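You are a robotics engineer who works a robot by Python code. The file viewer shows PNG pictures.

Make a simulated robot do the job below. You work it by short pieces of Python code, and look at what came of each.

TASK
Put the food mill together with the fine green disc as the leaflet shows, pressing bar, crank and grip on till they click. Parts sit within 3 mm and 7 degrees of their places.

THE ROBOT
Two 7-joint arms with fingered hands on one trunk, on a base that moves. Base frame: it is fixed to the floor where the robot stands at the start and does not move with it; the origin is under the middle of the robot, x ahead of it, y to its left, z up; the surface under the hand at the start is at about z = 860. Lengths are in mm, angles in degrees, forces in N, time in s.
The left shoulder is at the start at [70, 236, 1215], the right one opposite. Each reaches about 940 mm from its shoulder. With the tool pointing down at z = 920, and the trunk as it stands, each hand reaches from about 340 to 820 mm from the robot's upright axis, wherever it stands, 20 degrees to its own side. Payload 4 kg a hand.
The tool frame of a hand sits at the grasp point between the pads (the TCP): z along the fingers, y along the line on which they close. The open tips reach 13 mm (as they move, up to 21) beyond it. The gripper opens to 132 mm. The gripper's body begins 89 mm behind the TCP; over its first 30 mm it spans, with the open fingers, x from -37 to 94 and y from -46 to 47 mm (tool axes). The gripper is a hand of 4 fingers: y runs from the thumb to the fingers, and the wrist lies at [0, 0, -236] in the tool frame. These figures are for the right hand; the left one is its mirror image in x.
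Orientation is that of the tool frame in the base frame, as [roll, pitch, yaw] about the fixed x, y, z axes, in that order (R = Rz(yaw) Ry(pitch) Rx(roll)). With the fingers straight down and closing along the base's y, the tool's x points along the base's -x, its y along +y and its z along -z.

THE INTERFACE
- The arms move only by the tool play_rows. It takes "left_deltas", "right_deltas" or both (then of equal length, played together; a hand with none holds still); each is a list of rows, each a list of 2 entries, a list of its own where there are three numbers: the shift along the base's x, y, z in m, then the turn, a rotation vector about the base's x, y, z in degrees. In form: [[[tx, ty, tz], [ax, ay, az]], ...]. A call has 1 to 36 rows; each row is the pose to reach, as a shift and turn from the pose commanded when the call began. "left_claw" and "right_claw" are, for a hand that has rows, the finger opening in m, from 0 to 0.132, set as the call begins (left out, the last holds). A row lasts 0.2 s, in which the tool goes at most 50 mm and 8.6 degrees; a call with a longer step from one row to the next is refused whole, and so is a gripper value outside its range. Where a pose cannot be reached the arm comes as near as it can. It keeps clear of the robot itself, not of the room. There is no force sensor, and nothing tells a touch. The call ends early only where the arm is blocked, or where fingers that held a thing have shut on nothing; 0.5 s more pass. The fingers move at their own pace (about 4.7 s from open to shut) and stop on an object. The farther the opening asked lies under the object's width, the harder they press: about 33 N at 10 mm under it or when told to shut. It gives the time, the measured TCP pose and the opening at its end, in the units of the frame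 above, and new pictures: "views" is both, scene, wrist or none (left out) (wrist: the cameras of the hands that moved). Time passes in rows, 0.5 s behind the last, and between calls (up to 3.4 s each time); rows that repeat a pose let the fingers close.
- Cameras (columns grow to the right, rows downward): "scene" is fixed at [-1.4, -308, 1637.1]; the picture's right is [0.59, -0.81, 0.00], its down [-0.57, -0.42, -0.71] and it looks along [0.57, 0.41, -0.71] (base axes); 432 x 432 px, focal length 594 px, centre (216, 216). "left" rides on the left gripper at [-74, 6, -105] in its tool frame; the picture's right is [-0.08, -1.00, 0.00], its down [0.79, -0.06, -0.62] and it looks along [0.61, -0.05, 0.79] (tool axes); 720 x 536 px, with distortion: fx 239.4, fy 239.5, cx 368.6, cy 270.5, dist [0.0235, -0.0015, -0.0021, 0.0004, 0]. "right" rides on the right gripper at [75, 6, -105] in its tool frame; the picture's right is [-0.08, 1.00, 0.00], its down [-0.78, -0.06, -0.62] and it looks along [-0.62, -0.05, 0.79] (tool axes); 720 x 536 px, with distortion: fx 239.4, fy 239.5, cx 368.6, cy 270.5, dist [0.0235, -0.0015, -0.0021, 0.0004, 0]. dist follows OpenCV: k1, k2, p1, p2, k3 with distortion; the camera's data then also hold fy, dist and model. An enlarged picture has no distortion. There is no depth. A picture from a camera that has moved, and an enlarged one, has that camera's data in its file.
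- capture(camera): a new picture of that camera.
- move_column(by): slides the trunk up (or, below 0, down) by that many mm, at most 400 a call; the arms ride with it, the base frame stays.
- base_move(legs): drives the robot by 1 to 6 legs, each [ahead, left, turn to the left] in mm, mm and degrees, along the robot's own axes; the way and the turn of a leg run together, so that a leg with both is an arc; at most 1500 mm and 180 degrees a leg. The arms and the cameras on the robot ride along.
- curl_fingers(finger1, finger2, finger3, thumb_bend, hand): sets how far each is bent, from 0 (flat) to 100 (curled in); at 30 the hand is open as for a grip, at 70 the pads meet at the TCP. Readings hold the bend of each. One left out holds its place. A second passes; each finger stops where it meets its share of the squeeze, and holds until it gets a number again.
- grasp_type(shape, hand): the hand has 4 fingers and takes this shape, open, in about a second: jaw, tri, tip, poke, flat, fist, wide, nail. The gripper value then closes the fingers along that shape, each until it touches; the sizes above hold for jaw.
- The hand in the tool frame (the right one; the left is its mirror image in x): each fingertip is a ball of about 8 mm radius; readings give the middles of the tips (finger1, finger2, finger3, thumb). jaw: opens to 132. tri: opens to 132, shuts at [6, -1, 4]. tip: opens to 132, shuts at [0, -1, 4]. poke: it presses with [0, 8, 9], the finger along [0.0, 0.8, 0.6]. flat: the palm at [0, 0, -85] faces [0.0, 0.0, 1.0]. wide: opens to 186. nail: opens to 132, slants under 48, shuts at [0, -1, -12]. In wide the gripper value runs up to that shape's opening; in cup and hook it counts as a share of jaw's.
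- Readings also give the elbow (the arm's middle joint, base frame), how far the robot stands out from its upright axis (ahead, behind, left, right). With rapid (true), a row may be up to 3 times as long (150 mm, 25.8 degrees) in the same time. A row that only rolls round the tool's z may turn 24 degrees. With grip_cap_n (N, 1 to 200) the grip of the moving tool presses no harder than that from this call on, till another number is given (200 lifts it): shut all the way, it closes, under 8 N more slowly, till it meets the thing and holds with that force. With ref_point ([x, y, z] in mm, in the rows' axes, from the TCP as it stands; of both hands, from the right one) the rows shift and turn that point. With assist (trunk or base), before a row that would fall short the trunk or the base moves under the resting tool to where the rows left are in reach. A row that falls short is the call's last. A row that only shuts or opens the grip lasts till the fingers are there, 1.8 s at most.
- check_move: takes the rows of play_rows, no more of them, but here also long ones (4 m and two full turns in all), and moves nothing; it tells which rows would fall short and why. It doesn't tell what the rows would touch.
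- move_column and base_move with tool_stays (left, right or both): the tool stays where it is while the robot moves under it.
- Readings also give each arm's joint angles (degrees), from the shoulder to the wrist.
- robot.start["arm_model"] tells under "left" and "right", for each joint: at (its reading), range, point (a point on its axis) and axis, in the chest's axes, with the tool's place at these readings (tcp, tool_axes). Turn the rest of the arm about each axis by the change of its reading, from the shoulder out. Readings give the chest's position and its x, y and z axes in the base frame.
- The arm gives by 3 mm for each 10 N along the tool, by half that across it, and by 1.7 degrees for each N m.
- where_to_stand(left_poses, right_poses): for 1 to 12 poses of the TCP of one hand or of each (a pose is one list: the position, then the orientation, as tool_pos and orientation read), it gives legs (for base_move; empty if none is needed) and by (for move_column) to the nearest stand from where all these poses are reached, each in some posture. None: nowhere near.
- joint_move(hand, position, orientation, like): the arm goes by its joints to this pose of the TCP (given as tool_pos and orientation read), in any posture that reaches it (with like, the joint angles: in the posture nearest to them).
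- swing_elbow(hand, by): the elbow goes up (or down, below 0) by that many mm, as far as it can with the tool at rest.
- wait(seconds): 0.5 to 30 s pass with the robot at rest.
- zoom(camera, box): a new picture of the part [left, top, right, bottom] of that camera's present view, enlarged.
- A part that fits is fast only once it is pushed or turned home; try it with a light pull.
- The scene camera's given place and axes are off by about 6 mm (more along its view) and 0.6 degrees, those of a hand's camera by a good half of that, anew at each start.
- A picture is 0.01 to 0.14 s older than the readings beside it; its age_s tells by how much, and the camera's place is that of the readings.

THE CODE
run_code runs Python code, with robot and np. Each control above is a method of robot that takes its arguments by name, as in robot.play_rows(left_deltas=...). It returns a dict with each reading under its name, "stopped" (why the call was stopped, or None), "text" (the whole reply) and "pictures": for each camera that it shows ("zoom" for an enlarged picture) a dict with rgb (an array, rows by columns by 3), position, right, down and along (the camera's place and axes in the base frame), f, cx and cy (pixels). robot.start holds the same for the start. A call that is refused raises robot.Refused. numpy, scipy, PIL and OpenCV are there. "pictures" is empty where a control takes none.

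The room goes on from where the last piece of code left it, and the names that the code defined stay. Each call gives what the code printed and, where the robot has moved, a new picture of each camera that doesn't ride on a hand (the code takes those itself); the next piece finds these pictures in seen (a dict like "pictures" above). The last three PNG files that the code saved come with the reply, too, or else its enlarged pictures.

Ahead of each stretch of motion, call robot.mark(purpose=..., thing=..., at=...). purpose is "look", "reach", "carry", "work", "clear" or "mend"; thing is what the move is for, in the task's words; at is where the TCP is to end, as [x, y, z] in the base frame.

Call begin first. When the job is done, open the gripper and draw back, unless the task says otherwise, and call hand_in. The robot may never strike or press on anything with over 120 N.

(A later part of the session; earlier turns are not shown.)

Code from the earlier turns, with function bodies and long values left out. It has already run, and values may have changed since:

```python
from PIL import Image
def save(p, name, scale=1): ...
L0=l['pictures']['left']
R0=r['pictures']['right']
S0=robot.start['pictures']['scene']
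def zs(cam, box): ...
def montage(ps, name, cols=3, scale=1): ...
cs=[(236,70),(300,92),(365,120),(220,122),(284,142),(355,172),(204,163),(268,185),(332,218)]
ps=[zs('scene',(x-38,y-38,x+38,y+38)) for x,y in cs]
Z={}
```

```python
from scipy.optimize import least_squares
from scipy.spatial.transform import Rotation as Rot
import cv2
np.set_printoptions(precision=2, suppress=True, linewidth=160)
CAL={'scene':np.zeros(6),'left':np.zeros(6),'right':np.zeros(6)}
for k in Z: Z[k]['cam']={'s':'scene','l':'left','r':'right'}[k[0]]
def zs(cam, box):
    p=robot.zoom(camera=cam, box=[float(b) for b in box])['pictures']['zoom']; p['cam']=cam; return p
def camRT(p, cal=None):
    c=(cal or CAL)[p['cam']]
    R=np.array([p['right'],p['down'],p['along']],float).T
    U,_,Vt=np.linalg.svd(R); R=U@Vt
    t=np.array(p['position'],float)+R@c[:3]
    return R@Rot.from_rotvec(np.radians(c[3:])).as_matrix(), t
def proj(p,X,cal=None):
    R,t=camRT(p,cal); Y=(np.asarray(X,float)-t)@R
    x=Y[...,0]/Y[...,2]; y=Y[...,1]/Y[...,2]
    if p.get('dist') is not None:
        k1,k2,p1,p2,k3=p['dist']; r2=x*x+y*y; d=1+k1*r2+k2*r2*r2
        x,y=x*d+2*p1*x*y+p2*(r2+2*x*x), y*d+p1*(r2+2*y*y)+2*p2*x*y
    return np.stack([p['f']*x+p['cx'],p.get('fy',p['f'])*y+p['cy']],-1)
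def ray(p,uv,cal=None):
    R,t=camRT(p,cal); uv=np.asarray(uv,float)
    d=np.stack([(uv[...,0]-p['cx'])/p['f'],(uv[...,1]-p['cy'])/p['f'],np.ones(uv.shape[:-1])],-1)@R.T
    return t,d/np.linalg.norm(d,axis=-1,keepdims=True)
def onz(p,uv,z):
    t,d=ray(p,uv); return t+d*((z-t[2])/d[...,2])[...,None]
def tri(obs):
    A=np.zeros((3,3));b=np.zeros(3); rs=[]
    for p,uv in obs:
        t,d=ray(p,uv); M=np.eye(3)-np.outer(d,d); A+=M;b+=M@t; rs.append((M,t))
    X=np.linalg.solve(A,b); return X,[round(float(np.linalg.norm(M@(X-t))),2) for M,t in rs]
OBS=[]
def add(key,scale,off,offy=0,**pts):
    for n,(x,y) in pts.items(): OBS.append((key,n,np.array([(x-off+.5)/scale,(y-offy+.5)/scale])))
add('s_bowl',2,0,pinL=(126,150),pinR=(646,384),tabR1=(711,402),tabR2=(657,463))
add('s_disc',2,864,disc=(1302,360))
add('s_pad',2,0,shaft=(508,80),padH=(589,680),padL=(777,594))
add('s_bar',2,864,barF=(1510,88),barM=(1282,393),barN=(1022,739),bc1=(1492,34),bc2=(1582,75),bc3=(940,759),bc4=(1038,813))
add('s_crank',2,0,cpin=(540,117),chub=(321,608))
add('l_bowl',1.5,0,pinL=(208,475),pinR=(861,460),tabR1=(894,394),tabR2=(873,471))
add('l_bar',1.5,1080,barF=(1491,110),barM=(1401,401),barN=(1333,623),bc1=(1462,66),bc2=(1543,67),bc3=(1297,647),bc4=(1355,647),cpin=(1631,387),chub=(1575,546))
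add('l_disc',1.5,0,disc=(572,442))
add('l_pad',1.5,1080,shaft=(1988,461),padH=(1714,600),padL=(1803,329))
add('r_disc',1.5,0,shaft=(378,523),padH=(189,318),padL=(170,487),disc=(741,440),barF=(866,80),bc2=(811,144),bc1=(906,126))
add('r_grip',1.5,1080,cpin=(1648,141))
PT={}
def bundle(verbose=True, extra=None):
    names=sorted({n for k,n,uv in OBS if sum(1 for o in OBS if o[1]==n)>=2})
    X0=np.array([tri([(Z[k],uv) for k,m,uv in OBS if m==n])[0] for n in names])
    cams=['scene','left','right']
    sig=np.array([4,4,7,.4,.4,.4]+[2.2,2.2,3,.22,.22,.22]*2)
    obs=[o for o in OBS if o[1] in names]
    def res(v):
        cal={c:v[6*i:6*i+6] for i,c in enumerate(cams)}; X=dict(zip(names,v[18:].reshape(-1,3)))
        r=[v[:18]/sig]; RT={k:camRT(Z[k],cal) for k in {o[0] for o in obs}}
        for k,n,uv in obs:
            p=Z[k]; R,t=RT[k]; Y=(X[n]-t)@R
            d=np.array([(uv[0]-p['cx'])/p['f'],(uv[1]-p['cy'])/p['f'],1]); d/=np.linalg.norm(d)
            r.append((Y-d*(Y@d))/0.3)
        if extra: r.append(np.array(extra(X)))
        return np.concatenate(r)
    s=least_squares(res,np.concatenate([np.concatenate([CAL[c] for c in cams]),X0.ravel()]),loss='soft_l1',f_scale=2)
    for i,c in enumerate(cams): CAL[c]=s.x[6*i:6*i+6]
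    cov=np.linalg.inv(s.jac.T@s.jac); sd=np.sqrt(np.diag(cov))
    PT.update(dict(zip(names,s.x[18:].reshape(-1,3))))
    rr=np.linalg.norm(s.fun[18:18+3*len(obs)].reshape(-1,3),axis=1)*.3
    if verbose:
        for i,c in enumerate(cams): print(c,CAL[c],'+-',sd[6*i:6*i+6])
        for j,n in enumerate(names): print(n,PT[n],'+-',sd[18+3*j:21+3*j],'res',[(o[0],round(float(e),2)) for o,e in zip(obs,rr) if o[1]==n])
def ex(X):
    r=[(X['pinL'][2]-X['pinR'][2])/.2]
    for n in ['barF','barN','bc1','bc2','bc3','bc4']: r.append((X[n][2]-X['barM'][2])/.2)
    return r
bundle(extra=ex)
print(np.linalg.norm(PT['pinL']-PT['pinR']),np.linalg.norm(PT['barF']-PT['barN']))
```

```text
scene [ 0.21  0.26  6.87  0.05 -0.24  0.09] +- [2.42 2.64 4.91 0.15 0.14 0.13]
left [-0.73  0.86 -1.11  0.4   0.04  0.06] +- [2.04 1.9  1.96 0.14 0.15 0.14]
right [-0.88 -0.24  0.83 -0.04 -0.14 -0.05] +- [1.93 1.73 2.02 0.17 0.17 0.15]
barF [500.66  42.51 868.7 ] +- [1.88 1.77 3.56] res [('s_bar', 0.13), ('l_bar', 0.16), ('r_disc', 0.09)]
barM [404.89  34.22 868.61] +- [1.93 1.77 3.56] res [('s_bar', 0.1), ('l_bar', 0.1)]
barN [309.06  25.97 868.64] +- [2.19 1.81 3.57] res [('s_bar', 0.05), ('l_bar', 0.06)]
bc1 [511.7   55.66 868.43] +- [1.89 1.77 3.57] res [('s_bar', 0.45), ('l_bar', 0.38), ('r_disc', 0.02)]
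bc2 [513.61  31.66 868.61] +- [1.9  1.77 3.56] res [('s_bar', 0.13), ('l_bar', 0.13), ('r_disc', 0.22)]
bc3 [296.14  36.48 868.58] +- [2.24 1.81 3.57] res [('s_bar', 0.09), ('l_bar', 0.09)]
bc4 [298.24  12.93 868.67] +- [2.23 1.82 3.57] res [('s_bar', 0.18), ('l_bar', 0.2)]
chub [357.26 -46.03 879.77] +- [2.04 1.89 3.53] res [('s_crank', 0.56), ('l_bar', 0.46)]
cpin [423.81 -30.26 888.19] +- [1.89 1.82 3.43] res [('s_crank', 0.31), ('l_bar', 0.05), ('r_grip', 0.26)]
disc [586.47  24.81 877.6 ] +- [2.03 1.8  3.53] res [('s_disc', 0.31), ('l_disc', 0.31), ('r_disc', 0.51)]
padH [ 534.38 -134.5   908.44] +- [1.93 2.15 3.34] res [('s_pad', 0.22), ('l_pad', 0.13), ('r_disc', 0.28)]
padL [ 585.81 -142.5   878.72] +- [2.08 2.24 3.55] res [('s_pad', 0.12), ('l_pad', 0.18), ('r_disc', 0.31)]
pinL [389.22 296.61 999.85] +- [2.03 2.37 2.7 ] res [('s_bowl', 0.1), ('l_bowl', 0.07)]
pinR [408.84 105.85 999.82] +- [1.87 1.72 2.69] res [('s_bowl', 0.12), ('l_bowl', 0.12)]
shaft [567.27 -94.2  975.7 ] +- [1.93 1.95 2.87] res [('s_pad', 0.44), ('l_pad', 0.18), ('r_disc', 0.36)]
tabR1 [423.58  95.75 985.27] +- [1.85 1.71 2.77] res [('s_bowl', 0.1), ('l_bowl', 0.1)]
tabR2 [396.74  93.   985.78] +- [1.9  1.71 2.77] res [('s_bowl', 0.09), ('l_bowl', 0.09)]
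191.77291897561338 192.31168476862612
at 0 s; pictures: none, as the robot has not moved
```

```python
def P(pts,scale=1,off=0,offy=0): return (np.array(pts,float)-[off,offy]+.5)/scale
def fitcirc(obs,x0,fix={}):
    keys=['x','y','z','r']; free=[i for i,k in enumerate(keys) if k not in fix]
    def full(v):
        a=np.array(x0,float)
        for k,val in fix.items(): a[keys.index(k)]=val
        a[free]=v; return a
    def res(v):
        a=full(v); return np.concatenate([np.linalg.norm(onz(p,uv,a[2])[:,:2]-a[:2],axis=1)-a[3] for p,uv in obs])
    s=least_squares(res,np.array(x0,float)[free]); return full(s.x), round(float(np.std(s.fun)),2)
print('rim',fitcirc([(Z['s_bowl'],P([(88,335),(420,98),(674,270),(340,520),(200,156),(590,152),(540,467),(150,458)],2)),(Z['l_bowl'],P([(560,157),(246,420),(500,653),(818,370),(330,240),(750,232),(310,582),(720,578)],1.5))],[399,201,985,80]))
print('ledge inner',fitcirc([(Z['s_bowl'],P([(258,480),(410,347),(560,402),(300,392),(500,362)],2)),(Z['l_bowl'],P([(515,195),(368,330),(500,446),(646,310),(410,238),(608,232)],1.5))],[399,201,930,50]))
print('neck top',fitcirc([(Z['s_bowl'],P([(230,460),(420,308),(580,385),(290,355),(520,330)],2)),(Z['l_bowl'],P([(349,345),(500,478),(670,320),(400,443),(620,428)],1.5))],[399,201,930,50]))
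print('ledge outer',fitcirc([(Z['l_bowl'],P([(515,185),(351,335),(500,461),(663,310)],1.5))],[399,201,930,50],dict(x=399,y=201.2)))
print('disc',fitcirc([(Z['s_disc'],P([(951,415),(1290,166),(1647,440),(1310,693),(1050,243),(1560,257),(1040,600),(1550,614)],2,864)),(Z['l_disc'],P([(670,56),(847,270),(420,757),(238,560)],1.5)),(Z['r_disc'],P([(780,221),(919,360),(680,605),(539,470)],1.5))],[586,25,864,52]))
print('disc hub',fitcirc([(Z['s_disc'],P([(1226,360),(1303,304),(1381,362),(1303,419)],2,864)),(Z['l_disc'],P([(603,364),(641,412),(541,520),(503,470)],1.5))],[586,25,877,12]))
print('disc chamfer',fitcirc([(Z['s_disc'],P([(1270,360),(1303,336),(1336,362),(1303,385)],2,864))],[586,25,877,12],dict(z=877.6)))
print('disc hole',fitcirc([(Z['s_disc'],P([(1276,365),(1303,345),(1330,365),(1303,385)],2,864))],[586,25,877,12],dict(z=876.6)))
print('collar',fitcirc([(Z['s_pad'],P([(356,382),(539,396),(450,458),(390,326),(510,336),(380,432)],2)),(Z['l_pad'],P([(1593,447),(1625,489),(1705,349),(1738,380),(1635,376)],1.5,1080)),(Z['r_disc'],P([(298,442),(350,389),(396,435),(335,488)],1.5))],[567,-94,910,13]))
print('shoulder',fitcirc([(Z['s_pad'],P([(459,152),(494,180),(531,158)],2)),(Z['l_pad'],P([(1877,468),(1890,483),(1922,422),(1892,438)],1.5,1080))],[567,-94,960,5]))
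print('spring top',fitcirc([(Z['s_grip'],P([(1147,800),(1222,730),(1175,745)],2,864)),(Z['l_bar'],P([(1895,535),(1862,562),(1843,548),(1876,520)],1.5,1080))],[360,-140,890,8]))
print('spring bottom',fitcirc([(Z['l_bar'],P([(1788,503),(1815,481),(1797,488),(1832,484),(1792,516)],1.5,1080))],[360,-140,890,8],dict(z=861.5)))
print('grip base',fitcirc([(Z['s_grip'],P([(1177,310),(1270,384),(1357,320),(1205,362),(1330,364)],2,864)),(Z['l_bar'],P([(1795,292),(1840,245),(1810,260)],1.5,1080))],[460,-110,860,12],dict(z=860.6)))
print('grip head',fitcirc([(Z['s_grip'],P([(1167,172),(1407,187)],2,864)),(Z['r_grip'],P([(1265,365),(1395,352),(1335,275),(1325,443)],1.5,1080))],[460,-110,890,15]))
print('crank hub base',fitcirc([(Z['s_crank'],P([(223,712),(322,794),(419,712),(250,766),(390,768)],2))],[357,-46,860,12],dict(z=860.6)))
print('crank hub top',fitcirc([(Z['s_crank'],P([(237,608),(322,532),(406,608),(322,684)],2))],[357,-46,880,12],dict(z=880)))
for k,X,w in [('s_pad',PT['shaft'],56),('s_pad',PT['shaft']-[0,0,15],72),('s_crank',PT['cpin'],65),('s_bar',PT['barM'],54),('s_bar',PT['barF'],33),('s_bowl',PT['pinR'],22)]:
    p=Z[k];R,t=camRT(p); print(k,w/2/p['f']*((X-t)@R)[2])
Z['r_leaf3']=zs('right',(395,300,485,390))
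Z['r_leaf4']=zs('right',(395,210,475,270))
save(Z['r_leaf3'],'a.png',1.5); Image.open('a.png').rotate(180).save('a.png')
save(Z['r_leaf4'],'b.png',1.5); Image.open('b.png').rotate(180).save('b.png')
Z['l_spring']=zs('left',(535,180,635,255)); save(Z['l_spring'],'c.png',2)
```

```text
rim (array([398.65, 201.64, 986.4 ,  86.  ]), 1.0)
ledge inner (array([398.76, 201.6 , 910.61,  49.05]), 0.75)
neck top (array([398.74, 201.63, 921.61,  55.41]), 0.51)
ledge outer (array([399.  , 201.2 , 913.4 ,  54.28]), 0.88)
disc (array([586.69,  24.8 , 863.69,  54.94]), 0.52)
disc hub (array([586.5 ,  24.79, 877.72,  12.03]), 0.07)
disc chamfer (array([586.67,  24.97, 877.6 ,   5.15]), 0.02)
disc hole (array([586.64,  24.89, 876.6 ,   4.21]), 0.03)
collar (array([567.45, -93.87, 909.78,  13.17]), 0.33)
shoulder (array([567.15, -94.32, 961.46,   5.01]), 0.19)
spring top (array([ 375.22, -140.68,  893.66,    8.76]), 0.27)
spring bottom (array([ 374.68, -140.5 ,  861.5 ,    8.1 ]), 0.3)
grip base (array([ 456.22, -100.6 ,  860.6 ,   12.2 ]), 0.35)
grip head (array([ 456.29, -100.65,  893.22,   15.42]), 0.12)
crank hub base (array([355.39, -46.64, 860.6 ,  11.8 ]), 0.02)
crank hub top (array([356.85, -45.73, 880.  ,  10.04]), 0.04)
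s_pad 7.641723736096539
s_pad 9.944430874080428
s_crank 8.046693586341586
s_bar 11.520813201498282
s_bar 7.4879184657354445
s_bowl 6.205567915237366
at 0 s; pictures: a.png, b.png, c.png
```

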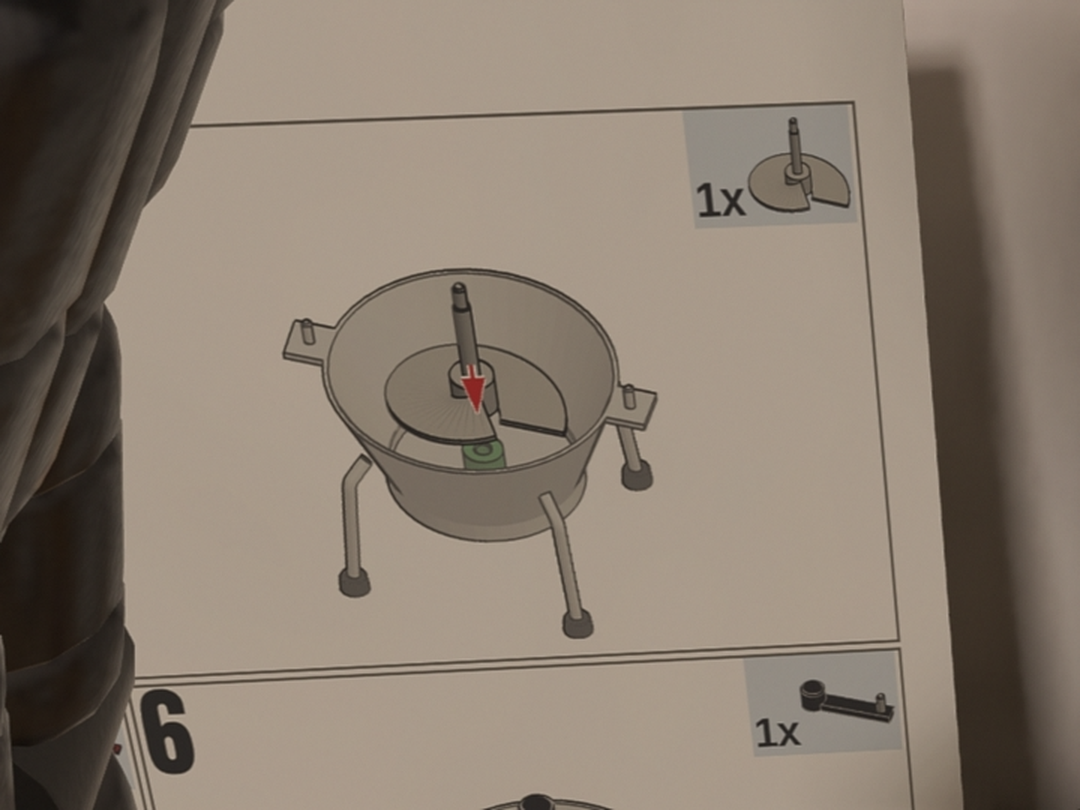

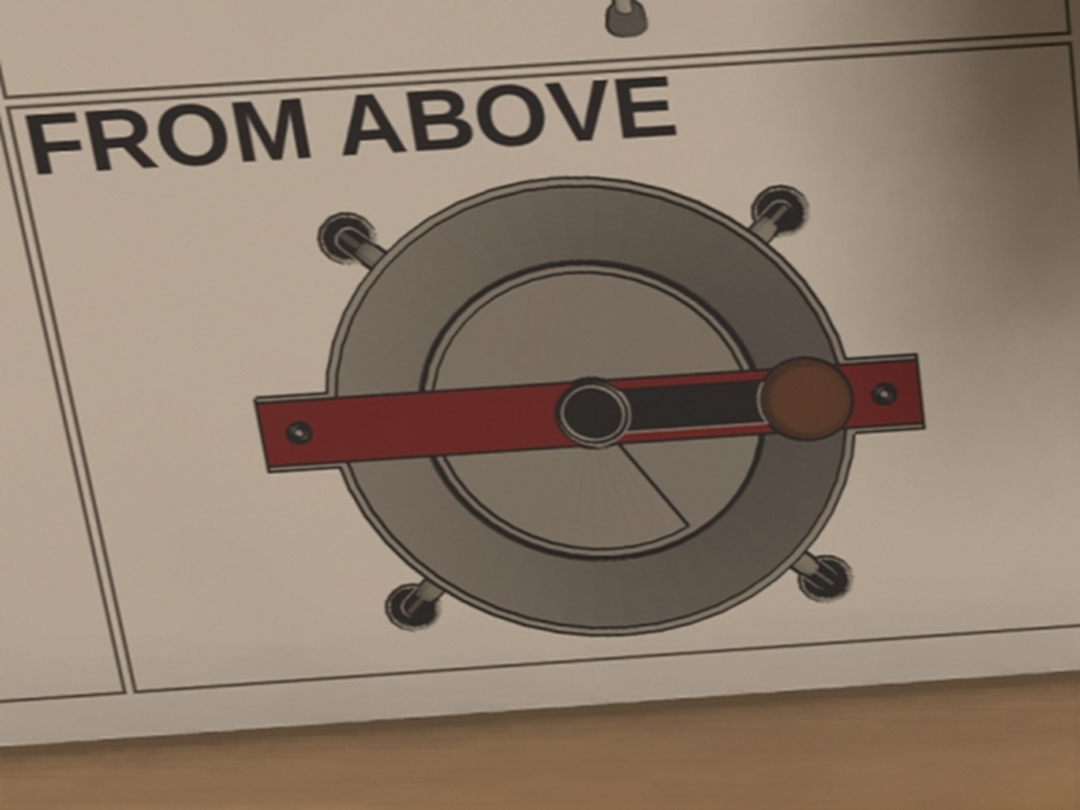

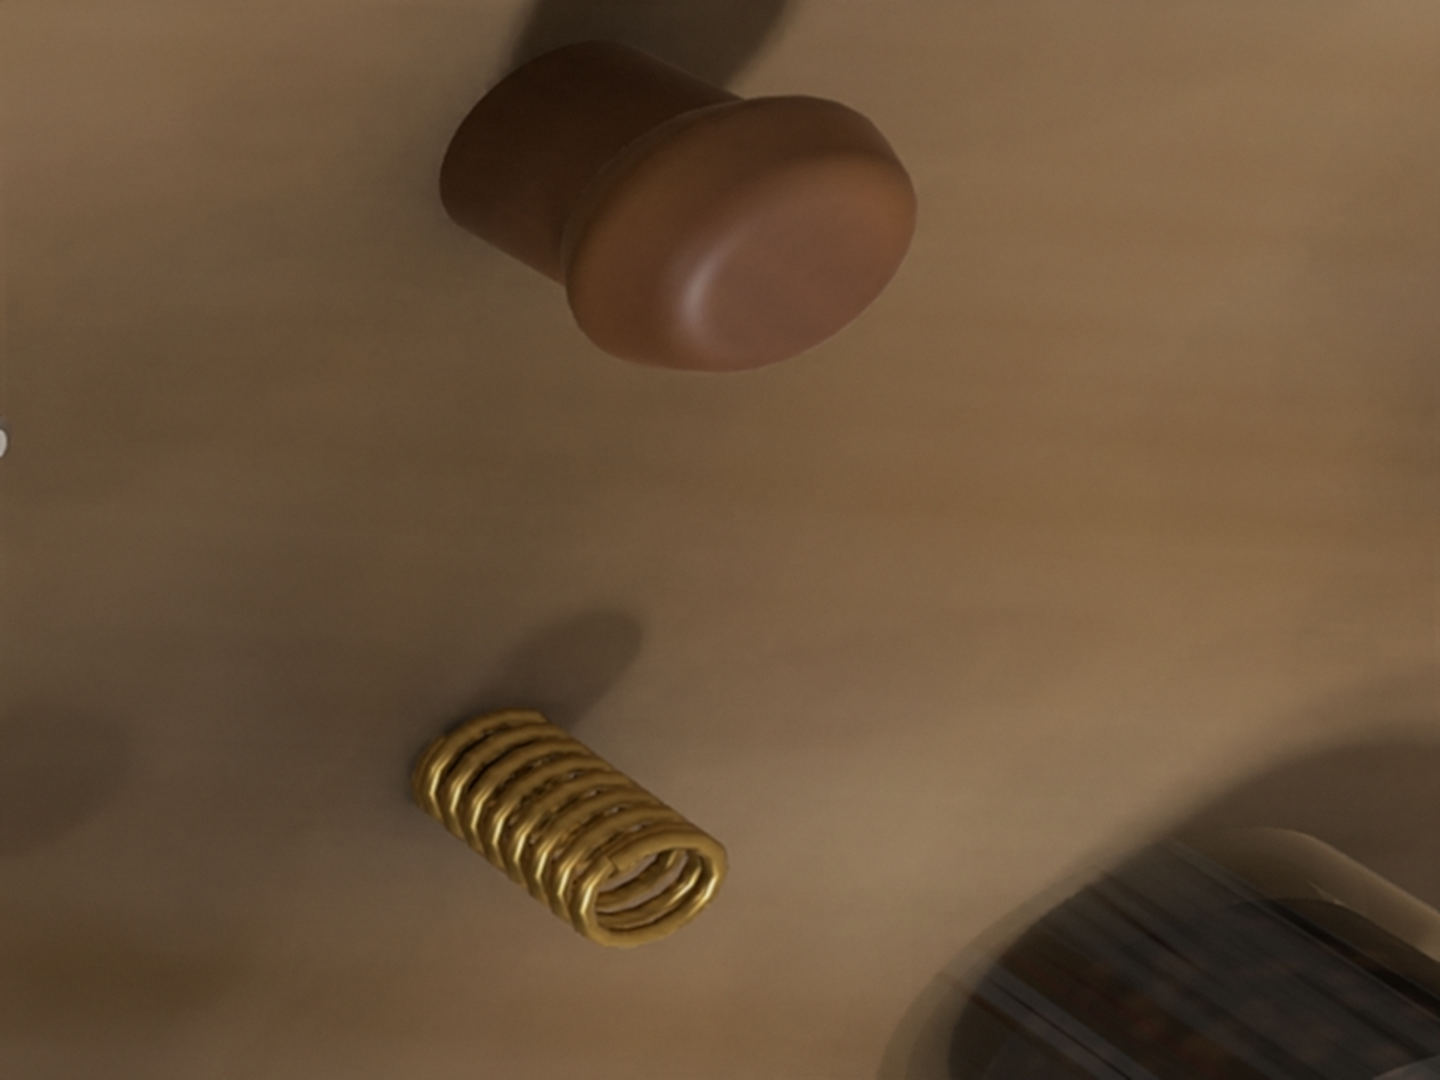

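```python
a=zs('scene',(40,0,170,130)); b=zs('scene',(290,95,370,175))
montage([a,b],'a.png',2,2)
a=zs('right',(170,230,290,350)); b=zs('right',(460,180,620,340))
montage([a,b],'b.png',2,1.2)
import inspect
print([m for m in dir(robot) if not m.startswith('_')])
ST=robot.start
def Rm(o): return Rot.from_euler('xyz',o,degrees=True)
def down(yaw): return Rot.from_euler('z',yaw,degrees=True)*Rm([180,0,180])
CMD={h:[np.array(ST[h+'_tool_pos'],float),Rm(ST[h+'_orientation'])] for h in ['left','right']}
def delta(h,pos,R):
    return [list((np.array(pos,float)-CMD[h][0])/1000), list(np.degrees((R*CMD[h][1].inv()).as_rotvec()))]
def chk(h,poses):
    r=robot.check_move(**{h+'_deltas':[delta(h,p,R) for p,R in poses]}); print(r['text']); return r
for yaw in [0,45,90,-45,-90]:
    print('yaw',yaw)
    chk('right',[([586,25,1000],down(yaw)),([586,25,884],down(yaw)),([586,25,1030],down(yaw)),([399,201,1030],down(yaw)),([399,201,930],down(yaw)),([399,201,1080],down(yaw)),([375,-140,1000],down(yaw)),([375,-140,890],down(yaw)),([356,-46,885],down(yaw)),([405,34,880],down(yaw))])
```

```text
['Refused', 'start']
yaw 0
right hand would fall short: row 4, 6 (row 4: the arm would meet the robot's body; short by 11.0 mm and 0.0 degrees; another posture of the arm reaches the last pose; with assist the robot looks for a place from which the rows are in reach)
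right fingertips at the last pose, as now bent (base frame): [[381.0, 109.0, 876.0], [404.0, 109.0, 876.0], [427.0, 109.0, 876.0], [404.0, -40.0, 877.0]]
yaw 45
right hand would fall short: row 4, 6 (row 4: the arm would meet the robot's body; short by 18.0 mm and 0.0 degrees; another posture of the arm reaches the last pose; with assist the robot looks for a place from which the rows are in reach)
right fingertips at the last pose, as now bent (base frame): [[335.0, 71.0, 876.0], [352.0, 87.0, 876.0], [368.0, 103.0, 876.0], [457.0, -19.0, 877.0]]
yaw 90
right hand would fall short: row 4, 6 (row 4: the arm would meet the robot's body; short by 21.0 mm and 0.0 degrees; another posture of the arm reaches the last pose; with assist the robot looks for a place from which the rows are in reach)
right fingertips at the last pose, as now bent (base frame): [[330.0, 12.0, 876.0], [330.0, 35.0, 876.0], [330.0, 58.0, 876.0], [479.0, 34.0, 877.0]]
yaw -45
right hand would fall short: row 6 (row 6: the arm would meet the robot's body; short by 30.0 mm and 0.0 degrees; another posture of the arm reaches the last pose; with assist the robot looks for a place from which the rows are in reach)
right fingertips at the last pose, as now bent (base frame): [[440.0, 103.0, 876.0], [456.0, 87.0, 876.0], [473.0, 71.0, 876.0], [351.0, -19.0, 877.0]]
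yaw -90
right hand would fall short: row 4, 5, 6, 7, 8, 9, 10 (row 4: joint 5, 7 at its end (1 is at the shoulder); short by 128.0 mm and 0.0 degrees; another posture of the arm reaches the last pose; with assist the robot looks for a place from which the rows are in reach)
right fingertips at the last pose, as now bent (base frame): [[478.0, 57.0, 876.0], [478.0, 34.0, 876.0], [478.0, 11.0, 876.0], [329.0, 35.0, 877.0]]
at 0 s; pictures: scene, a.png, b.png
```

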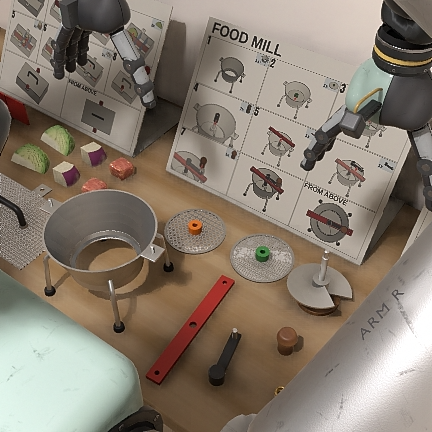

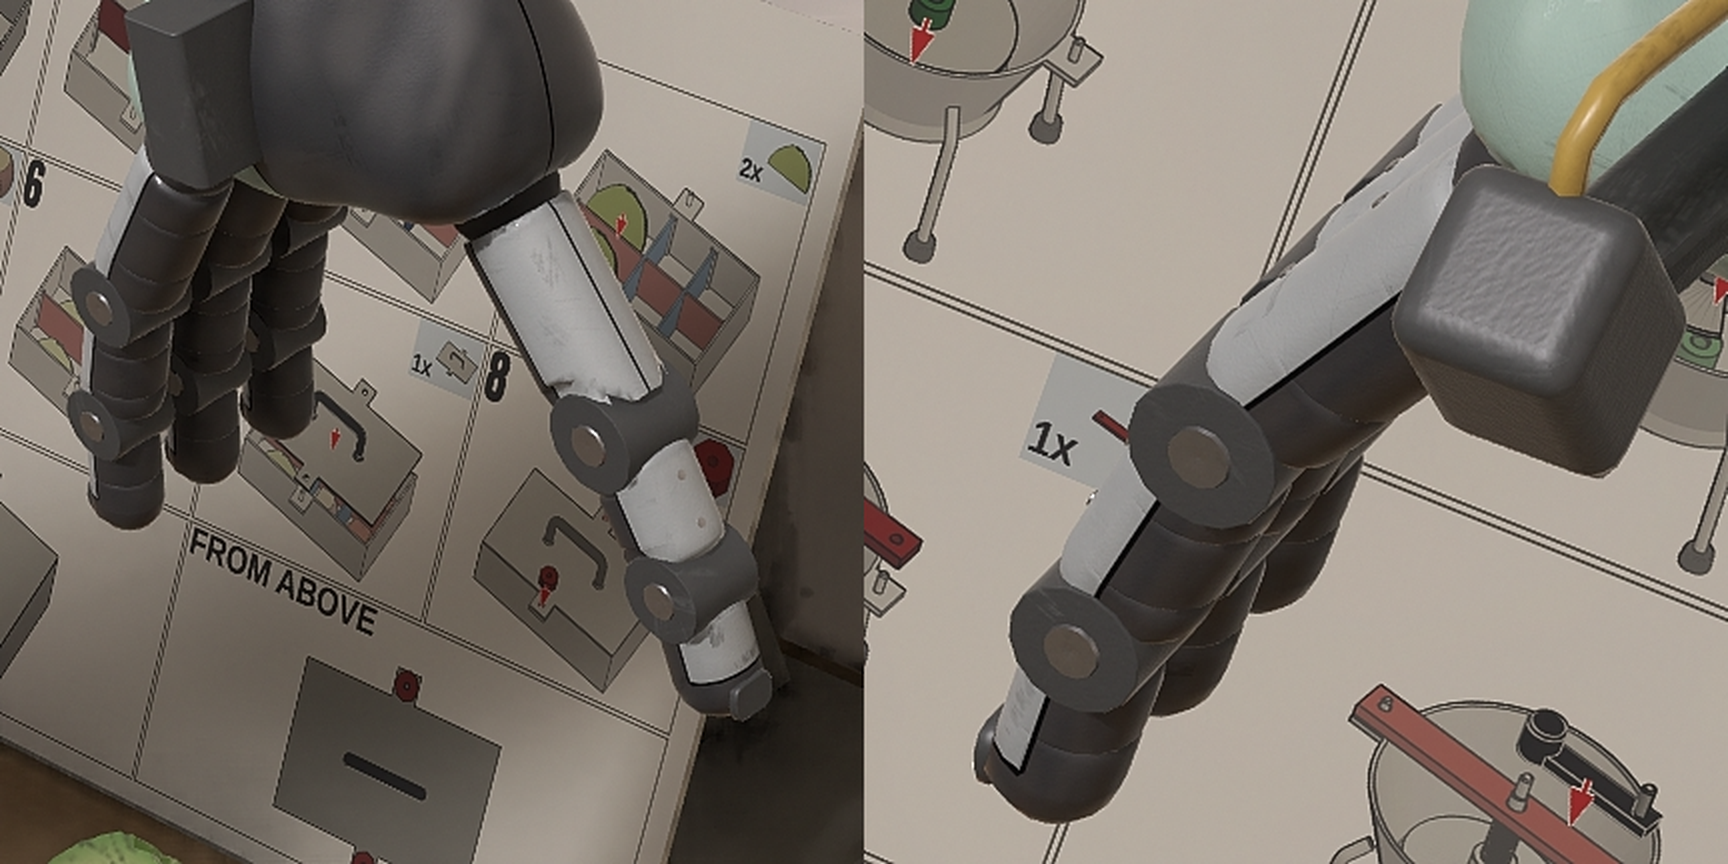

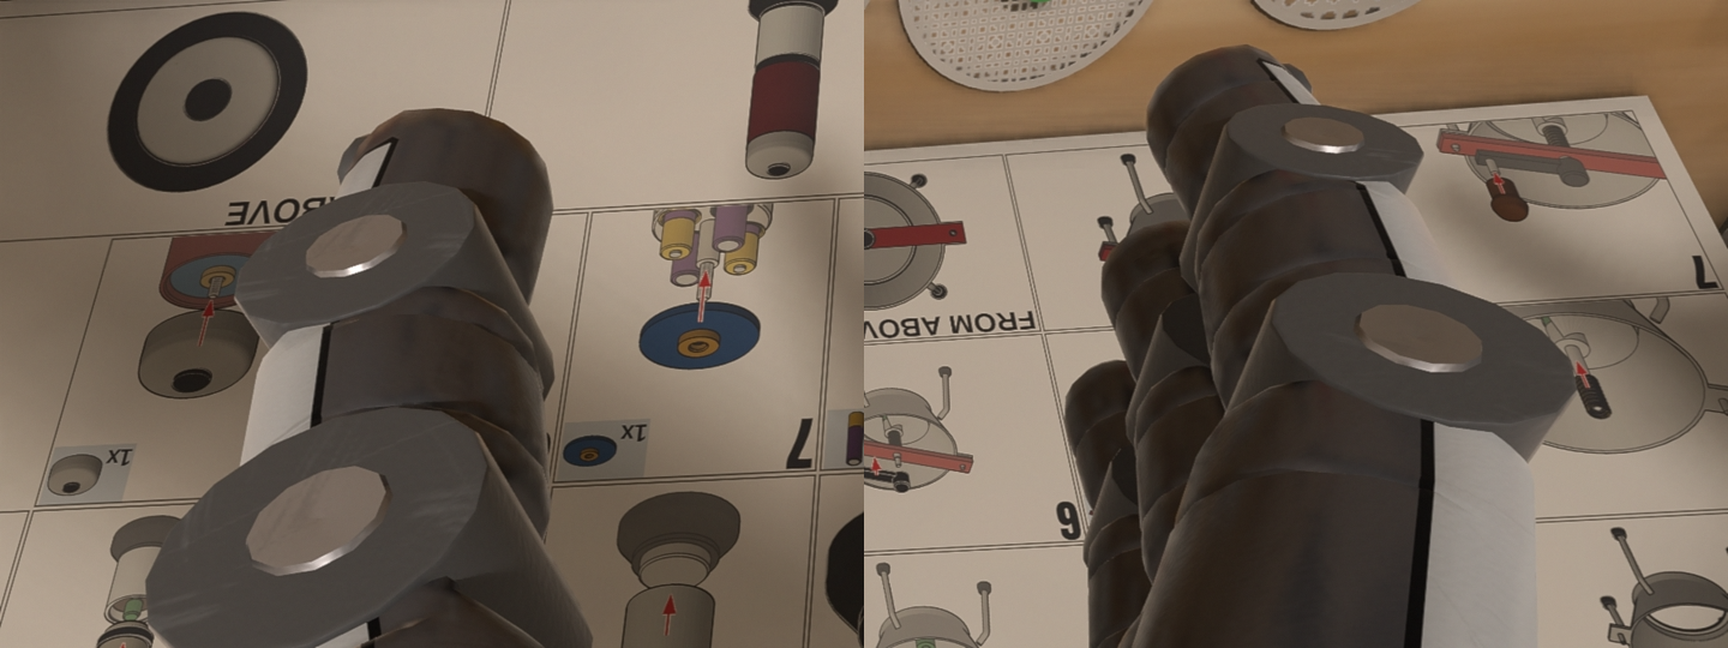

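```python
R0['cam']='right';L0['cam']='left';S0['cam']='scene'
print('table right edge',onz(R0,[[5,68],[135,228]],860.6))
print('leaflet bottom',onz(S0,[[166,172],[360,266]],862), onz(R0,[[388,222],[632,202]],862))
print('leaflet top',tri([(S0,(209,17)),(R0,(728,388))]))
print('near edge',onz(L0,[[300,262],[600,278]],860.6))
def chk2(L,Rr):
    r=robot.check_move(left_deltas=[delta('left',p,R) for p,R in L],right_deltas=[delta('right',*Rr)]*len(L)); print(r['text']); return r
RP=([520,-310,1172],down(85))
chk2([([586,25,960],down(96)),([586,25,884],down(96)),([586,25,1030],down(96)),([399,201,1030],down(96)),([399,201,930],down(96)),([399,201,1040],down(96)),([567,-94,1030],down(111)),([567,-94,950],down(111)),([567,-94,1080],down(111)),([399,201,1080],down(96)),([399,201,990],down(96))],RP)
chk2([([399,201,1080],down(96)),([375,-140,1000],down(96)),([375,-140,890],down(96)),([375,-140,1000],down(96)),([399,201,1080],down(96)),([405,34,1000],down(185)),([405,34,878],down(185)),([405,34,1060],down(185)),([399,201,1060],down(96)),([356,-46,1000],down(193)),([356,-46,880],down(193))],RP)
chk2([([399,201,1080],down(96)),([456,-100,1000],down(96)),([456,-100,890],down(96)),([456,-100,1000],down(96)),([406,131,1100],down(96)),([409,106,1010],down(96)),([389,297,1010],down(96))],RP)
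```

```text
table right edge [[ 405.25 -619.01  860.6 ]
 [ 643.99 -607.17  860.6 ]]
leaflet bottom [[ 663.12  300.6   862.  ]
 [ 667.15 -119.14  862.  ]] [[ 668.57 -117.78  862.  ]
 [ 663.18  319.34  862.  ]]
leaflet top (array([ 803.76,  296.58, 1128.63]), [2.69, 2.69])
near edge [[ 267.47  381.74  860.6 ]
 [ 273.9  -285.94  860.6 ]]
every row is in reach
left fingertips at the last pose, as now bent (base frame): [[320.0, 217.0, 986.0], [323.0, 194.0, 986.0], [325.0, 171.0, 986.0], [472.0, 210.0, 987.0]]
right fingertips at the last pose, as now bent (base frame): [[443.0, -326.0, 1168.0], [445.0, -303.0, 1168.0], [447.0, -280.0, 1168.0], [594.0, -316.0, 1169.0]]
left hand would fall short: row 6, 7, 8, 9, 10, 11 (row 6: joint 3, 7 at its end (1 is at the shoulder); short by 47.0 mm and 71.0 degrees; another posture of the arm reaches the last pose; with assist the robot looks for a place from which the rows are in reach)
left fingertips at the last pose, as now bent (base frame): [[348.0, -123.0, 876.0], [370.0, -118.0, 876.0], [393.0, -112.0, 876.0], [336.0, 29.0, 877.0]]
right fingertips at the last pose, as now bent (base frame): [[443.0, -326.0, 1168.0], [445.0, -303.0, 1168.0], [447.0, -280.0, 1168.0], [594.0, -316.0, 1169.0]]
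every row is in reach
left fingertips at the last pose, as now bent (base frame): [[310.0, 313.0, 1006.0], [313.0, 290.0, 1006.0], [315.0, 267.0, 1006.0], [462.0, 306.0, 1007.0]]
right fingertips at the last pose, as now bent (base frame): [[443.0, -326.0, 1168.0], [445.0, -303.0, 1168.0], [447.0, -280.0, 1168.0], [594.0, -316.0, 1169.0]]
at 0 s; pictures: scene
```

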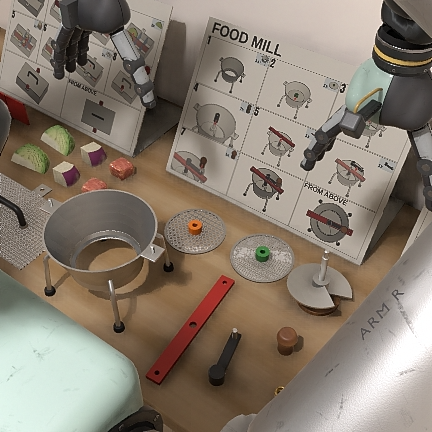

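```python
def dl(p,yaw): return [list((np.array(p,float)-CMD['left'][0])/1000),[0,0,yaw]]
L=[dl([399,201,1080],96),dl([405,34,1000],185),dl([405,34,878],185),dl([405,34,1060],185),dl([399,201,1060],96),dl([356,-46,1000],193),dl([356,-46,880],193),dl([356,-46,1060],193),dl([399,201,1060],96)]
print(robot.check_move(left_deltas=L,right_deltas=[delta('right',*RP)]*len(L))['text'])
from scipy.spatial.transform import Slerp
def dense(h,wps,blend=40):
    ps=[CMD[h][0]]+[np.array(w[0],float) for w in wps]
    Rs=[CMD[h][1]]
    for w in wps: Rs.append(w[1] if w[1] is not None else Rs[-1])
    rv=[np.degrees((R*Rs[0].inv()).as_rotvec()) for R in Rs]
    Q=[np.concatenate([p,r]) for p,r in zip(ps,rv)]
    out=[Q[0]]
    for i in range(1,len(Q)-1):
        la=max(np.linalg.norm((Q[i]-Q[i-1])[:3]),1e-6); lb=max(np.linalg.norm((Q[i+1]-Q[i])[:3]),1e-6)
        b=wps[i-1][2] if len(wps[i-1])>2 else blend
        A=Q[i]+(Q[i-1]-Q[i])*min(.5,b/la); B=Q[i]+(Q[i+1]-Q[i])*min(.5,b/lb)
        for s in np.linspace(0,1,15): out.append((1-s)**2*A+2*s*(1-s)*Q[i]+s*s*B)
    out.append(Q[-1]); return np.array(out)
def cost(D,v,w):
    d=np.diff(D,axis=0); c=np.maximum(np.linalg.norm(d[:,:3],axis=1)/v,np.linalg.norm(d[:,3:],axis=1)/w)+1e-9
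    return np.concatenate([[0],np.cumsum(c)])
def prof(n):
    wv=np.array([min(1,(i+1)/2.5,(n-i)/3.0) for i in range(n)]); return wv
def plan(moves,v=42,w=7.8,hold=0,blend=40):
    Ds={h:dense(h,wp,blend) for h,wp in moves.items()}; Cs={h:cost(D,v,w) for h,D in Ds.items()}
    T=max(C[-1] for C in Cs.values()); n=1
    while prof(n).sum()<T: n+=1
    s=np.cumsum(prof(n)); s/=s[-1]; rows={}
    for h in Ds:
        q=np.array([np.interp(s*Cs[h][-1],Cs[h],Ds[h][:,j]) for j in range(6)]).T
        rows[h]=np.vstack([q]+[q[-1:]]*hold)
    return rows
def torows(q): return [[[float(x) for x in r[:3]/1000],[float(x) for x in r[3:]]] for r in q]
def show(r,h='left'):
    print('t',r['time'],'stopped',r['stopped'],'|',h,r[h+'_tool_pos'],r[h+'_orientation'],'cmd',CMD[h][0],'gap',r[h+'_finger_gap'],'tips',r[h+'_fingertips'],'bend',r[h+'_bend'],'q',r[h+'_joint angles'])
LAST=None
def go(left=None,right=None,v=42,w=7.8,hold=0,blend=40,lclaw=None,rclaw=None,check=True,**kw):
    global LAST
    moves={h:m for h,m in [('left',left),('right',right)] if m is not None}
    rows=plan(moves,v,w,hold,blend); args={h+'_deltas':torows(q) for h,q in rows.items()}
    if check:
        c=robot.check_move(**args)['text']
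        if not c.startswith('every row is in reach'): raise RuntimeError(c)
    if lclaw is not None: args['left_claw']=lclaw/1000
    if rclaw is not None: args['right_claw']=rclaw/1000
    r=robot.play_rows(**args,**kw); LAST=r
    for h,q in rows.items():
        CMD[h]=[CMD[h][0]+q[-1,:3],Rot.from_rotvec(np.radians(q[-1,3:]))*CMD[h][1]]
        show(r,h)
    if r['stopped']: print(r['text']); raise RuntimeError('stopped')
    return r
rows=plan({'left':[([586.5,24.8,990],down(96)),([586.5,24.8,935],None)],'right':[RP]})
print(rows['left'],rows['right'])
print(robot.check_move(**{h+'_deltas':torows(q) for h,q in rows.items()})['text'])
```

```text
every row is in reach
left fingertips at the last pose, as now bent (base frame): [[320.0, 217.0, 1056.0], [323.0, 194.0, 1056.0], [325.0, 171.0, 1056.0], [472.0, 210.0, 1057.0]]
right fingertips at the last pose, as now bent (base frame): [[443.0, -326.0, 1168.0], [445.0, -303.0, 1168.0], [447.0, -280.0, 1168.0], [594.0, -316.0, 1169.0]]
[[ 503.98  244.25 1164.26    0.     -0.      2.91]
 [ 509.13  230.54 1153.37    0.01   -0.01    8.72]
 [ 515.57  213.41 1139.77    0.01   -0.01   15.99]
 [ 522.02  196.28 1126.17    0.02   -0.02   23.26]
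 [ 528.46  179.15 1112.56    0.03   -0.02   30.52]
 [ 534.9   162.01 1098.96    0.03   -0.03   37.79]
 [ 541.34  144.88 1085.35    0.04   -0.04   45.06]
 [ 547.79  127.75 1071.75    0.05   -0.04   52.33]
 [ 554.23  110.62 1058.15    0.05   -0.05   59.6 ]
 [ 560.67   93.48 1044.54    0.06   -0.05   66.86]
 [ 567.11   76.35 1030.94    0.06   -0.06   74.13]
 [ 573.56   59.22 1017.33    0.07   -0.06   81.4 ]
 [ 580.     42.09 1002.08    0.08   -0.07   88.67]
 [ 585.99   26.16  974.02    0.08   -0.07   95.42]
 [ 586.5    24.8   948.04    0.08   -0.08   96.  ]
 [ 586.5    24.8   935.      0.08   -0.08   96.  ]] [[ 532.93 -148.19 1172.49    0.     -0.      2.39]
 [ 532.18 -157.57 1172.46    0.01   -0.      7.18]
 [ 531.24 -169.3  1172.42    0.02   -0.     13.17]
 [ 530.3  -181.02 1172.39    0.03   -0.     19.15]
 [ 529.37 -192.75 1172.35    0.05   -0.     25.14]
 [ 528.43 -204.47 1172.32    0.06   -0.     31.13]
 [ 527.49 -216.2  1172.28    0.07   -0.     37.11]
 [ 526.56 -227.92 1172.25    0.08   -0.     43.1 ]
 [ 525.62 -239.65 1172.21    0.09   -0.     49.08]
 [ 524.68 -251.37 1172.18    0.1    -0.     55.07]
 [ 523.75 -263.1  1172.14    0.11   -0.     61.06]
 [ 522.81 -274.82 1172.11    0.12   -0.01   67.04]
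 [ 521.87 -286.55 1172.07    0.13   -0.01   73.03]
 [ 520.94 -298.27 1172.04    0.14   -0.01   79.01]
 [ 520.31 -306.09 1172.01    0.15   -0.01   83.  ]
 [ 520.   -310.   1172.      0.16   -0.01   85.  ]]
left hand would fall short: row 1, 2, 3, 4, 5, 6, 7, 8, 9, 10, 11, 12, 13, 14, 15, 16 (row 1: joint 3, 5 at its end (1 is at the shoulder); short by 1206.0 mm and 3.0 degrees; no clear posture reaches the last pose from here; with assist the robot looks for a place from which the rows are in reach)
right hand would fall short: row 1, 2, 3, 4, 5, 6, 7, 8, 9, 10, 11, 12, 13, 14, 15, 16 (row 1: joint 3, 5 at its end (1 is at the shoulder); short by 1204.0 mm and 2.0 degrees; no clear posture reaches the last pose from here; with assist the robot looks for a place from which the rows are in reach)
left fingertips at the last pose, as now bent (base frame): [[1009.0, 292.0, 2100.0], [1012.0, 269.0, 2100.0], [1014.0, 246.0, 2100.0], [1161.0, 284.0, 2101.0]]
right fingertips at the last pose, as now bent (base frame): [[976.0, -469.0, 2340.0], [978.0, -446.0, 2340.0], [981.0, -424.0, 2340.0], [1127.0, -460.0, 2341.0]]
at 0 s; pictures: scene
```

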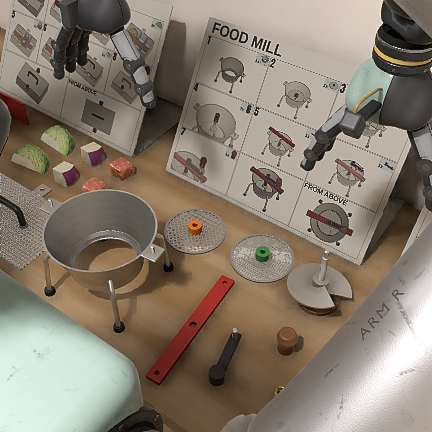

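```python
_dense=dense
def dense(h,wps,blend=40):
    D=_dense(h,wps,blend); D[:,:3]-=CMD[h][0]; return D
rows=plan({'left':[([586.5,24.8,990],down(96)),([586.5,24.8,925],None)],'right':[RP]})
print(rows['left'][[0,-1]],rows['right'][[0,-1]])
robot.mark(purpose='reach',thing='fine green disc',at=[586.5,24.8,884])
r=go(left=[([586.5,24.8,990],down(96)),([586.5,24.8,925],None)],right=[RP],lclaw=40)
def cap(cam):
    p=robot.capture(camera=cam)['pictures'][cam]; p['cam']=cam; return p
Lc=cap('left'); Rc=cap('right'); save(Lc,'a.png',1.5); save(Rc,'b.png')
```

```text
[[   2.62   -6.96   -5.52    0.     -0.      2.95]
 [  85.1  -226.3  -244.7     0.08   -0.08   96.  ]] [[  -0.37   -4.69   -0.01    0.     -0.      2.39]
 [ -13.3  -166.5    -0.5     0.16   -0.01   85.  ]]
t 4.5 stopped None | left [583.3, 26.0, 928.8] [179.8, 0.2, -84.2] cmd [586.5  24.8 925. ] gap 39.8 tips [[-23.2, 27.9, 5.2], [-0.5, 27.5, 4.9], [23.1, 28.0, 4.6], [0.1, -28.8, 2.9]] bend [58.0, 58.0, 58.0, 58.0] q [109.3, 5.9, -117.0, 78.2, -69.5, 23.7, -12.1]
t 4.5 stopped None | right [518.8, -310.7, 1172.4] [179.9, 0.3, -95.3] cmd [ 520. -310. 1172.] gap 132.2 tips [[23.6, 74.0, 5.2], [0.0, 74.0, 5.2], [-22.8, 73.6, 4.4], [0.5, -74.4, 3.8]] bend [30.0, 30.0, 30.0, 30.0] q [155.3, 30.5, -146.5, 95.2, -74.5, 50.5, -40.9]
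at 4 s; pictures: scene, a.png, b.png
```

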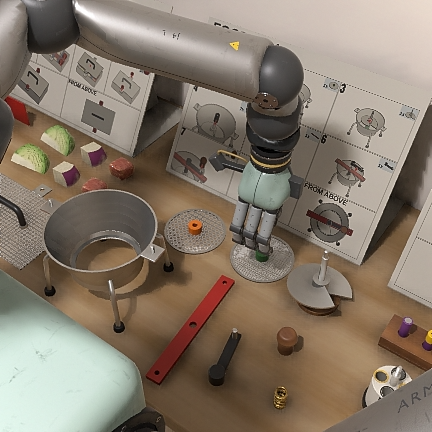

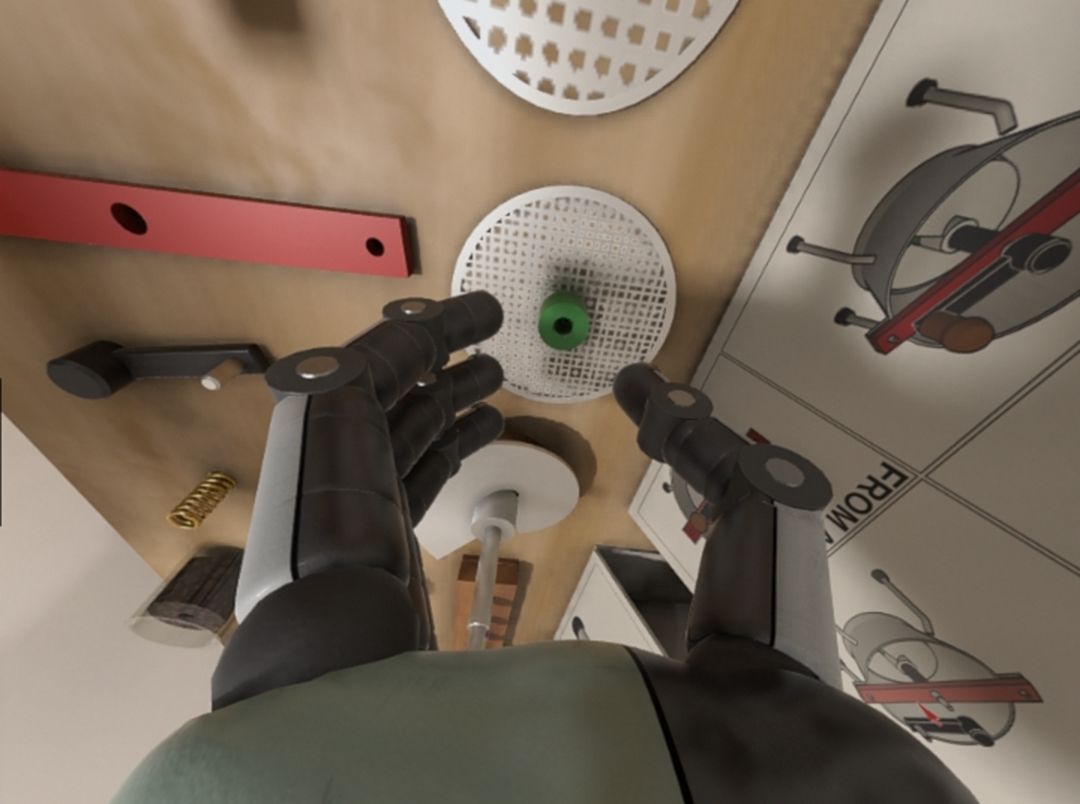

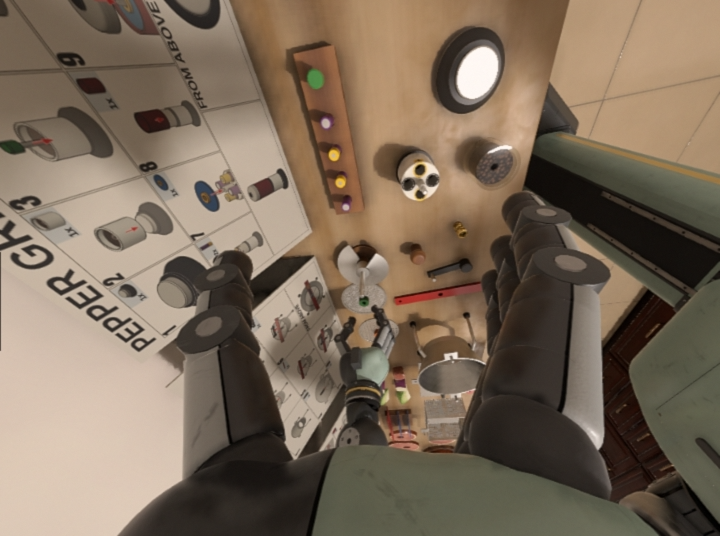

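```python
c=robot.capture(camera='left'); print(c.keys()); print(c['text']); print({k:v for k,v in Lc.items() if k!='rgb'})
def zat(cam,X,half,ref=None):
    p=ref or cap(cam); u=proj(p,X); H,W=p['rgb'].shape[:2]
    hx=half; hy=half if cam=='scene' else half*0.75
    cx=min(max(u[0],hx),W-hx); cy=min(max(u[1],hy),H-hy)
    return zs(cam,(cx-hx,cy-hy,cx+hx,cy+hy))
from PIL import ImageDraw
def crop(p,X,half=40,S=400,label='',circles=(),pts=(),gain=1.0):
    u=proj(p,X); x0=int(round(u[0]-half)); y0=int(round(u[1]-half)); sc=S/(2*half)
    a=np.clip(255*(np.asarray(p['rgb'])/255.)**(1/gain),0,255).astype(np.uint8)
    im=Image.fromarray(a).crop((x0,y0,x0+2*half,y0+2*half)).resize((S,S),Image.BICUBIC); d=ImageDraw.Draw(im)
    for Y in [X]+list(pts):
        v=(proj(p,Y)-[x0,y0])*sc-.5; d.line([v[0]-5,v[1],v[0]+5,v[1]],fill=(0,255,255)); d.line([v[0],v[1]-5,v[0],v[1]+5],fill=(0,255,255))
    for cc in circles:
        C,r=cc[:2]; Rr=cc[2] if len(cc)>2 else np.eye(3)
        th=np.linspace(0,2*np.pi,48,endpoint=False); v=(proj(p,np.array(C)+r*np.stack([np.cos(th),np.sin(th),0*th],1)@Rr.T)-[x0,y0])*sc-.5
        for q in v: d.ellipse([q[0]-.8,q[1]-.8,q[0]+.8,q[1]+.8],fill=(255,255,0))
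    d.text((3,3),label,fill=(255,255,255)); im.info['map']=(x0,y0,sc); return im
Z['l1_disc']=zat('left',PT['disc'],60,Lc); Z['l1_barF']=zat('left',PT['barF'],60,Lc); Z['l1_barM']=zat('left',PT['barM'],60,Lc); Z['l1_crank']=zat('left',(PT['cpin']+PT['chub'])/2,85,Lc)
Z['r1_disc']=zat('right',(PT['disc']+PT['padH'])/2,60,Rc); Z['r1_bar']=zat('right',PT['cpin'],60,Rc); Z['r1_bowl']=zat('right',PT['pinR'],60,Rc)
SHEET=[]
def sheet(items,name,cols=4):
    global SHEET
    ims=[crop(Z[k],PT[n],half,400,f'{i} {k} {n}',gain=1.3) for i,(k,n,half) in enumerate(items)]
    SHEET=[(k,n,im.info['map'],(i%cols)*400,(i//cols)*400) for i,((k,n,h),im) in enumerate(zip(items,ims))]
    montage(ims,name,cols)
def pick(d):
    for i,(x,y) in d.items():
        k,n,(x0,y0,sc),ox,oy=SHEET[i]
        OBS[:]=[o for o in OBS if not(o[0]==k and o[1]==n)]
        OBS.append((k,n,np.array([x0+(x-ox+.5)/sc,y0+(y-oy+.5)/sc])))
sheet([('l1_disc','disc',100),('l1_barF','barF',60),('l1_barM','barM',60),('l1_crank','cpin',40),('l1_crank','chub',80),('r1_disc','disc',40),('r1_disc','shaft',40),('r1_disc','padH',30),('r1_bar','barF',30),('r1_bar','barM',30),('r1_bar','cpin',30),('r1_bowl','pinR',30)],'a.png')
```

```text
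dict_keys(['stopped', 'text', 'taken', 'pictures'])
taken
{'position': array([ 569.3,   99.3, 1032.4]), 'right': array([ 0.98,  0.18, -0.  ]), 'down': array([ 0.14, -0.78,  0.61]), 'along': array([ 0.11, -0.6 , -0.79]), 'f': 239.4, 'cx': 368.6, 'cy': 270.5, 'fy': 239.5, 'dist': array([ 0.02, -0.  , -0.  ,  0.  ,  0.  ]), 'model': 'radial', 'age_s': 0.033, 'cam': 'left'}
at 4 s; pictures: a.png
```

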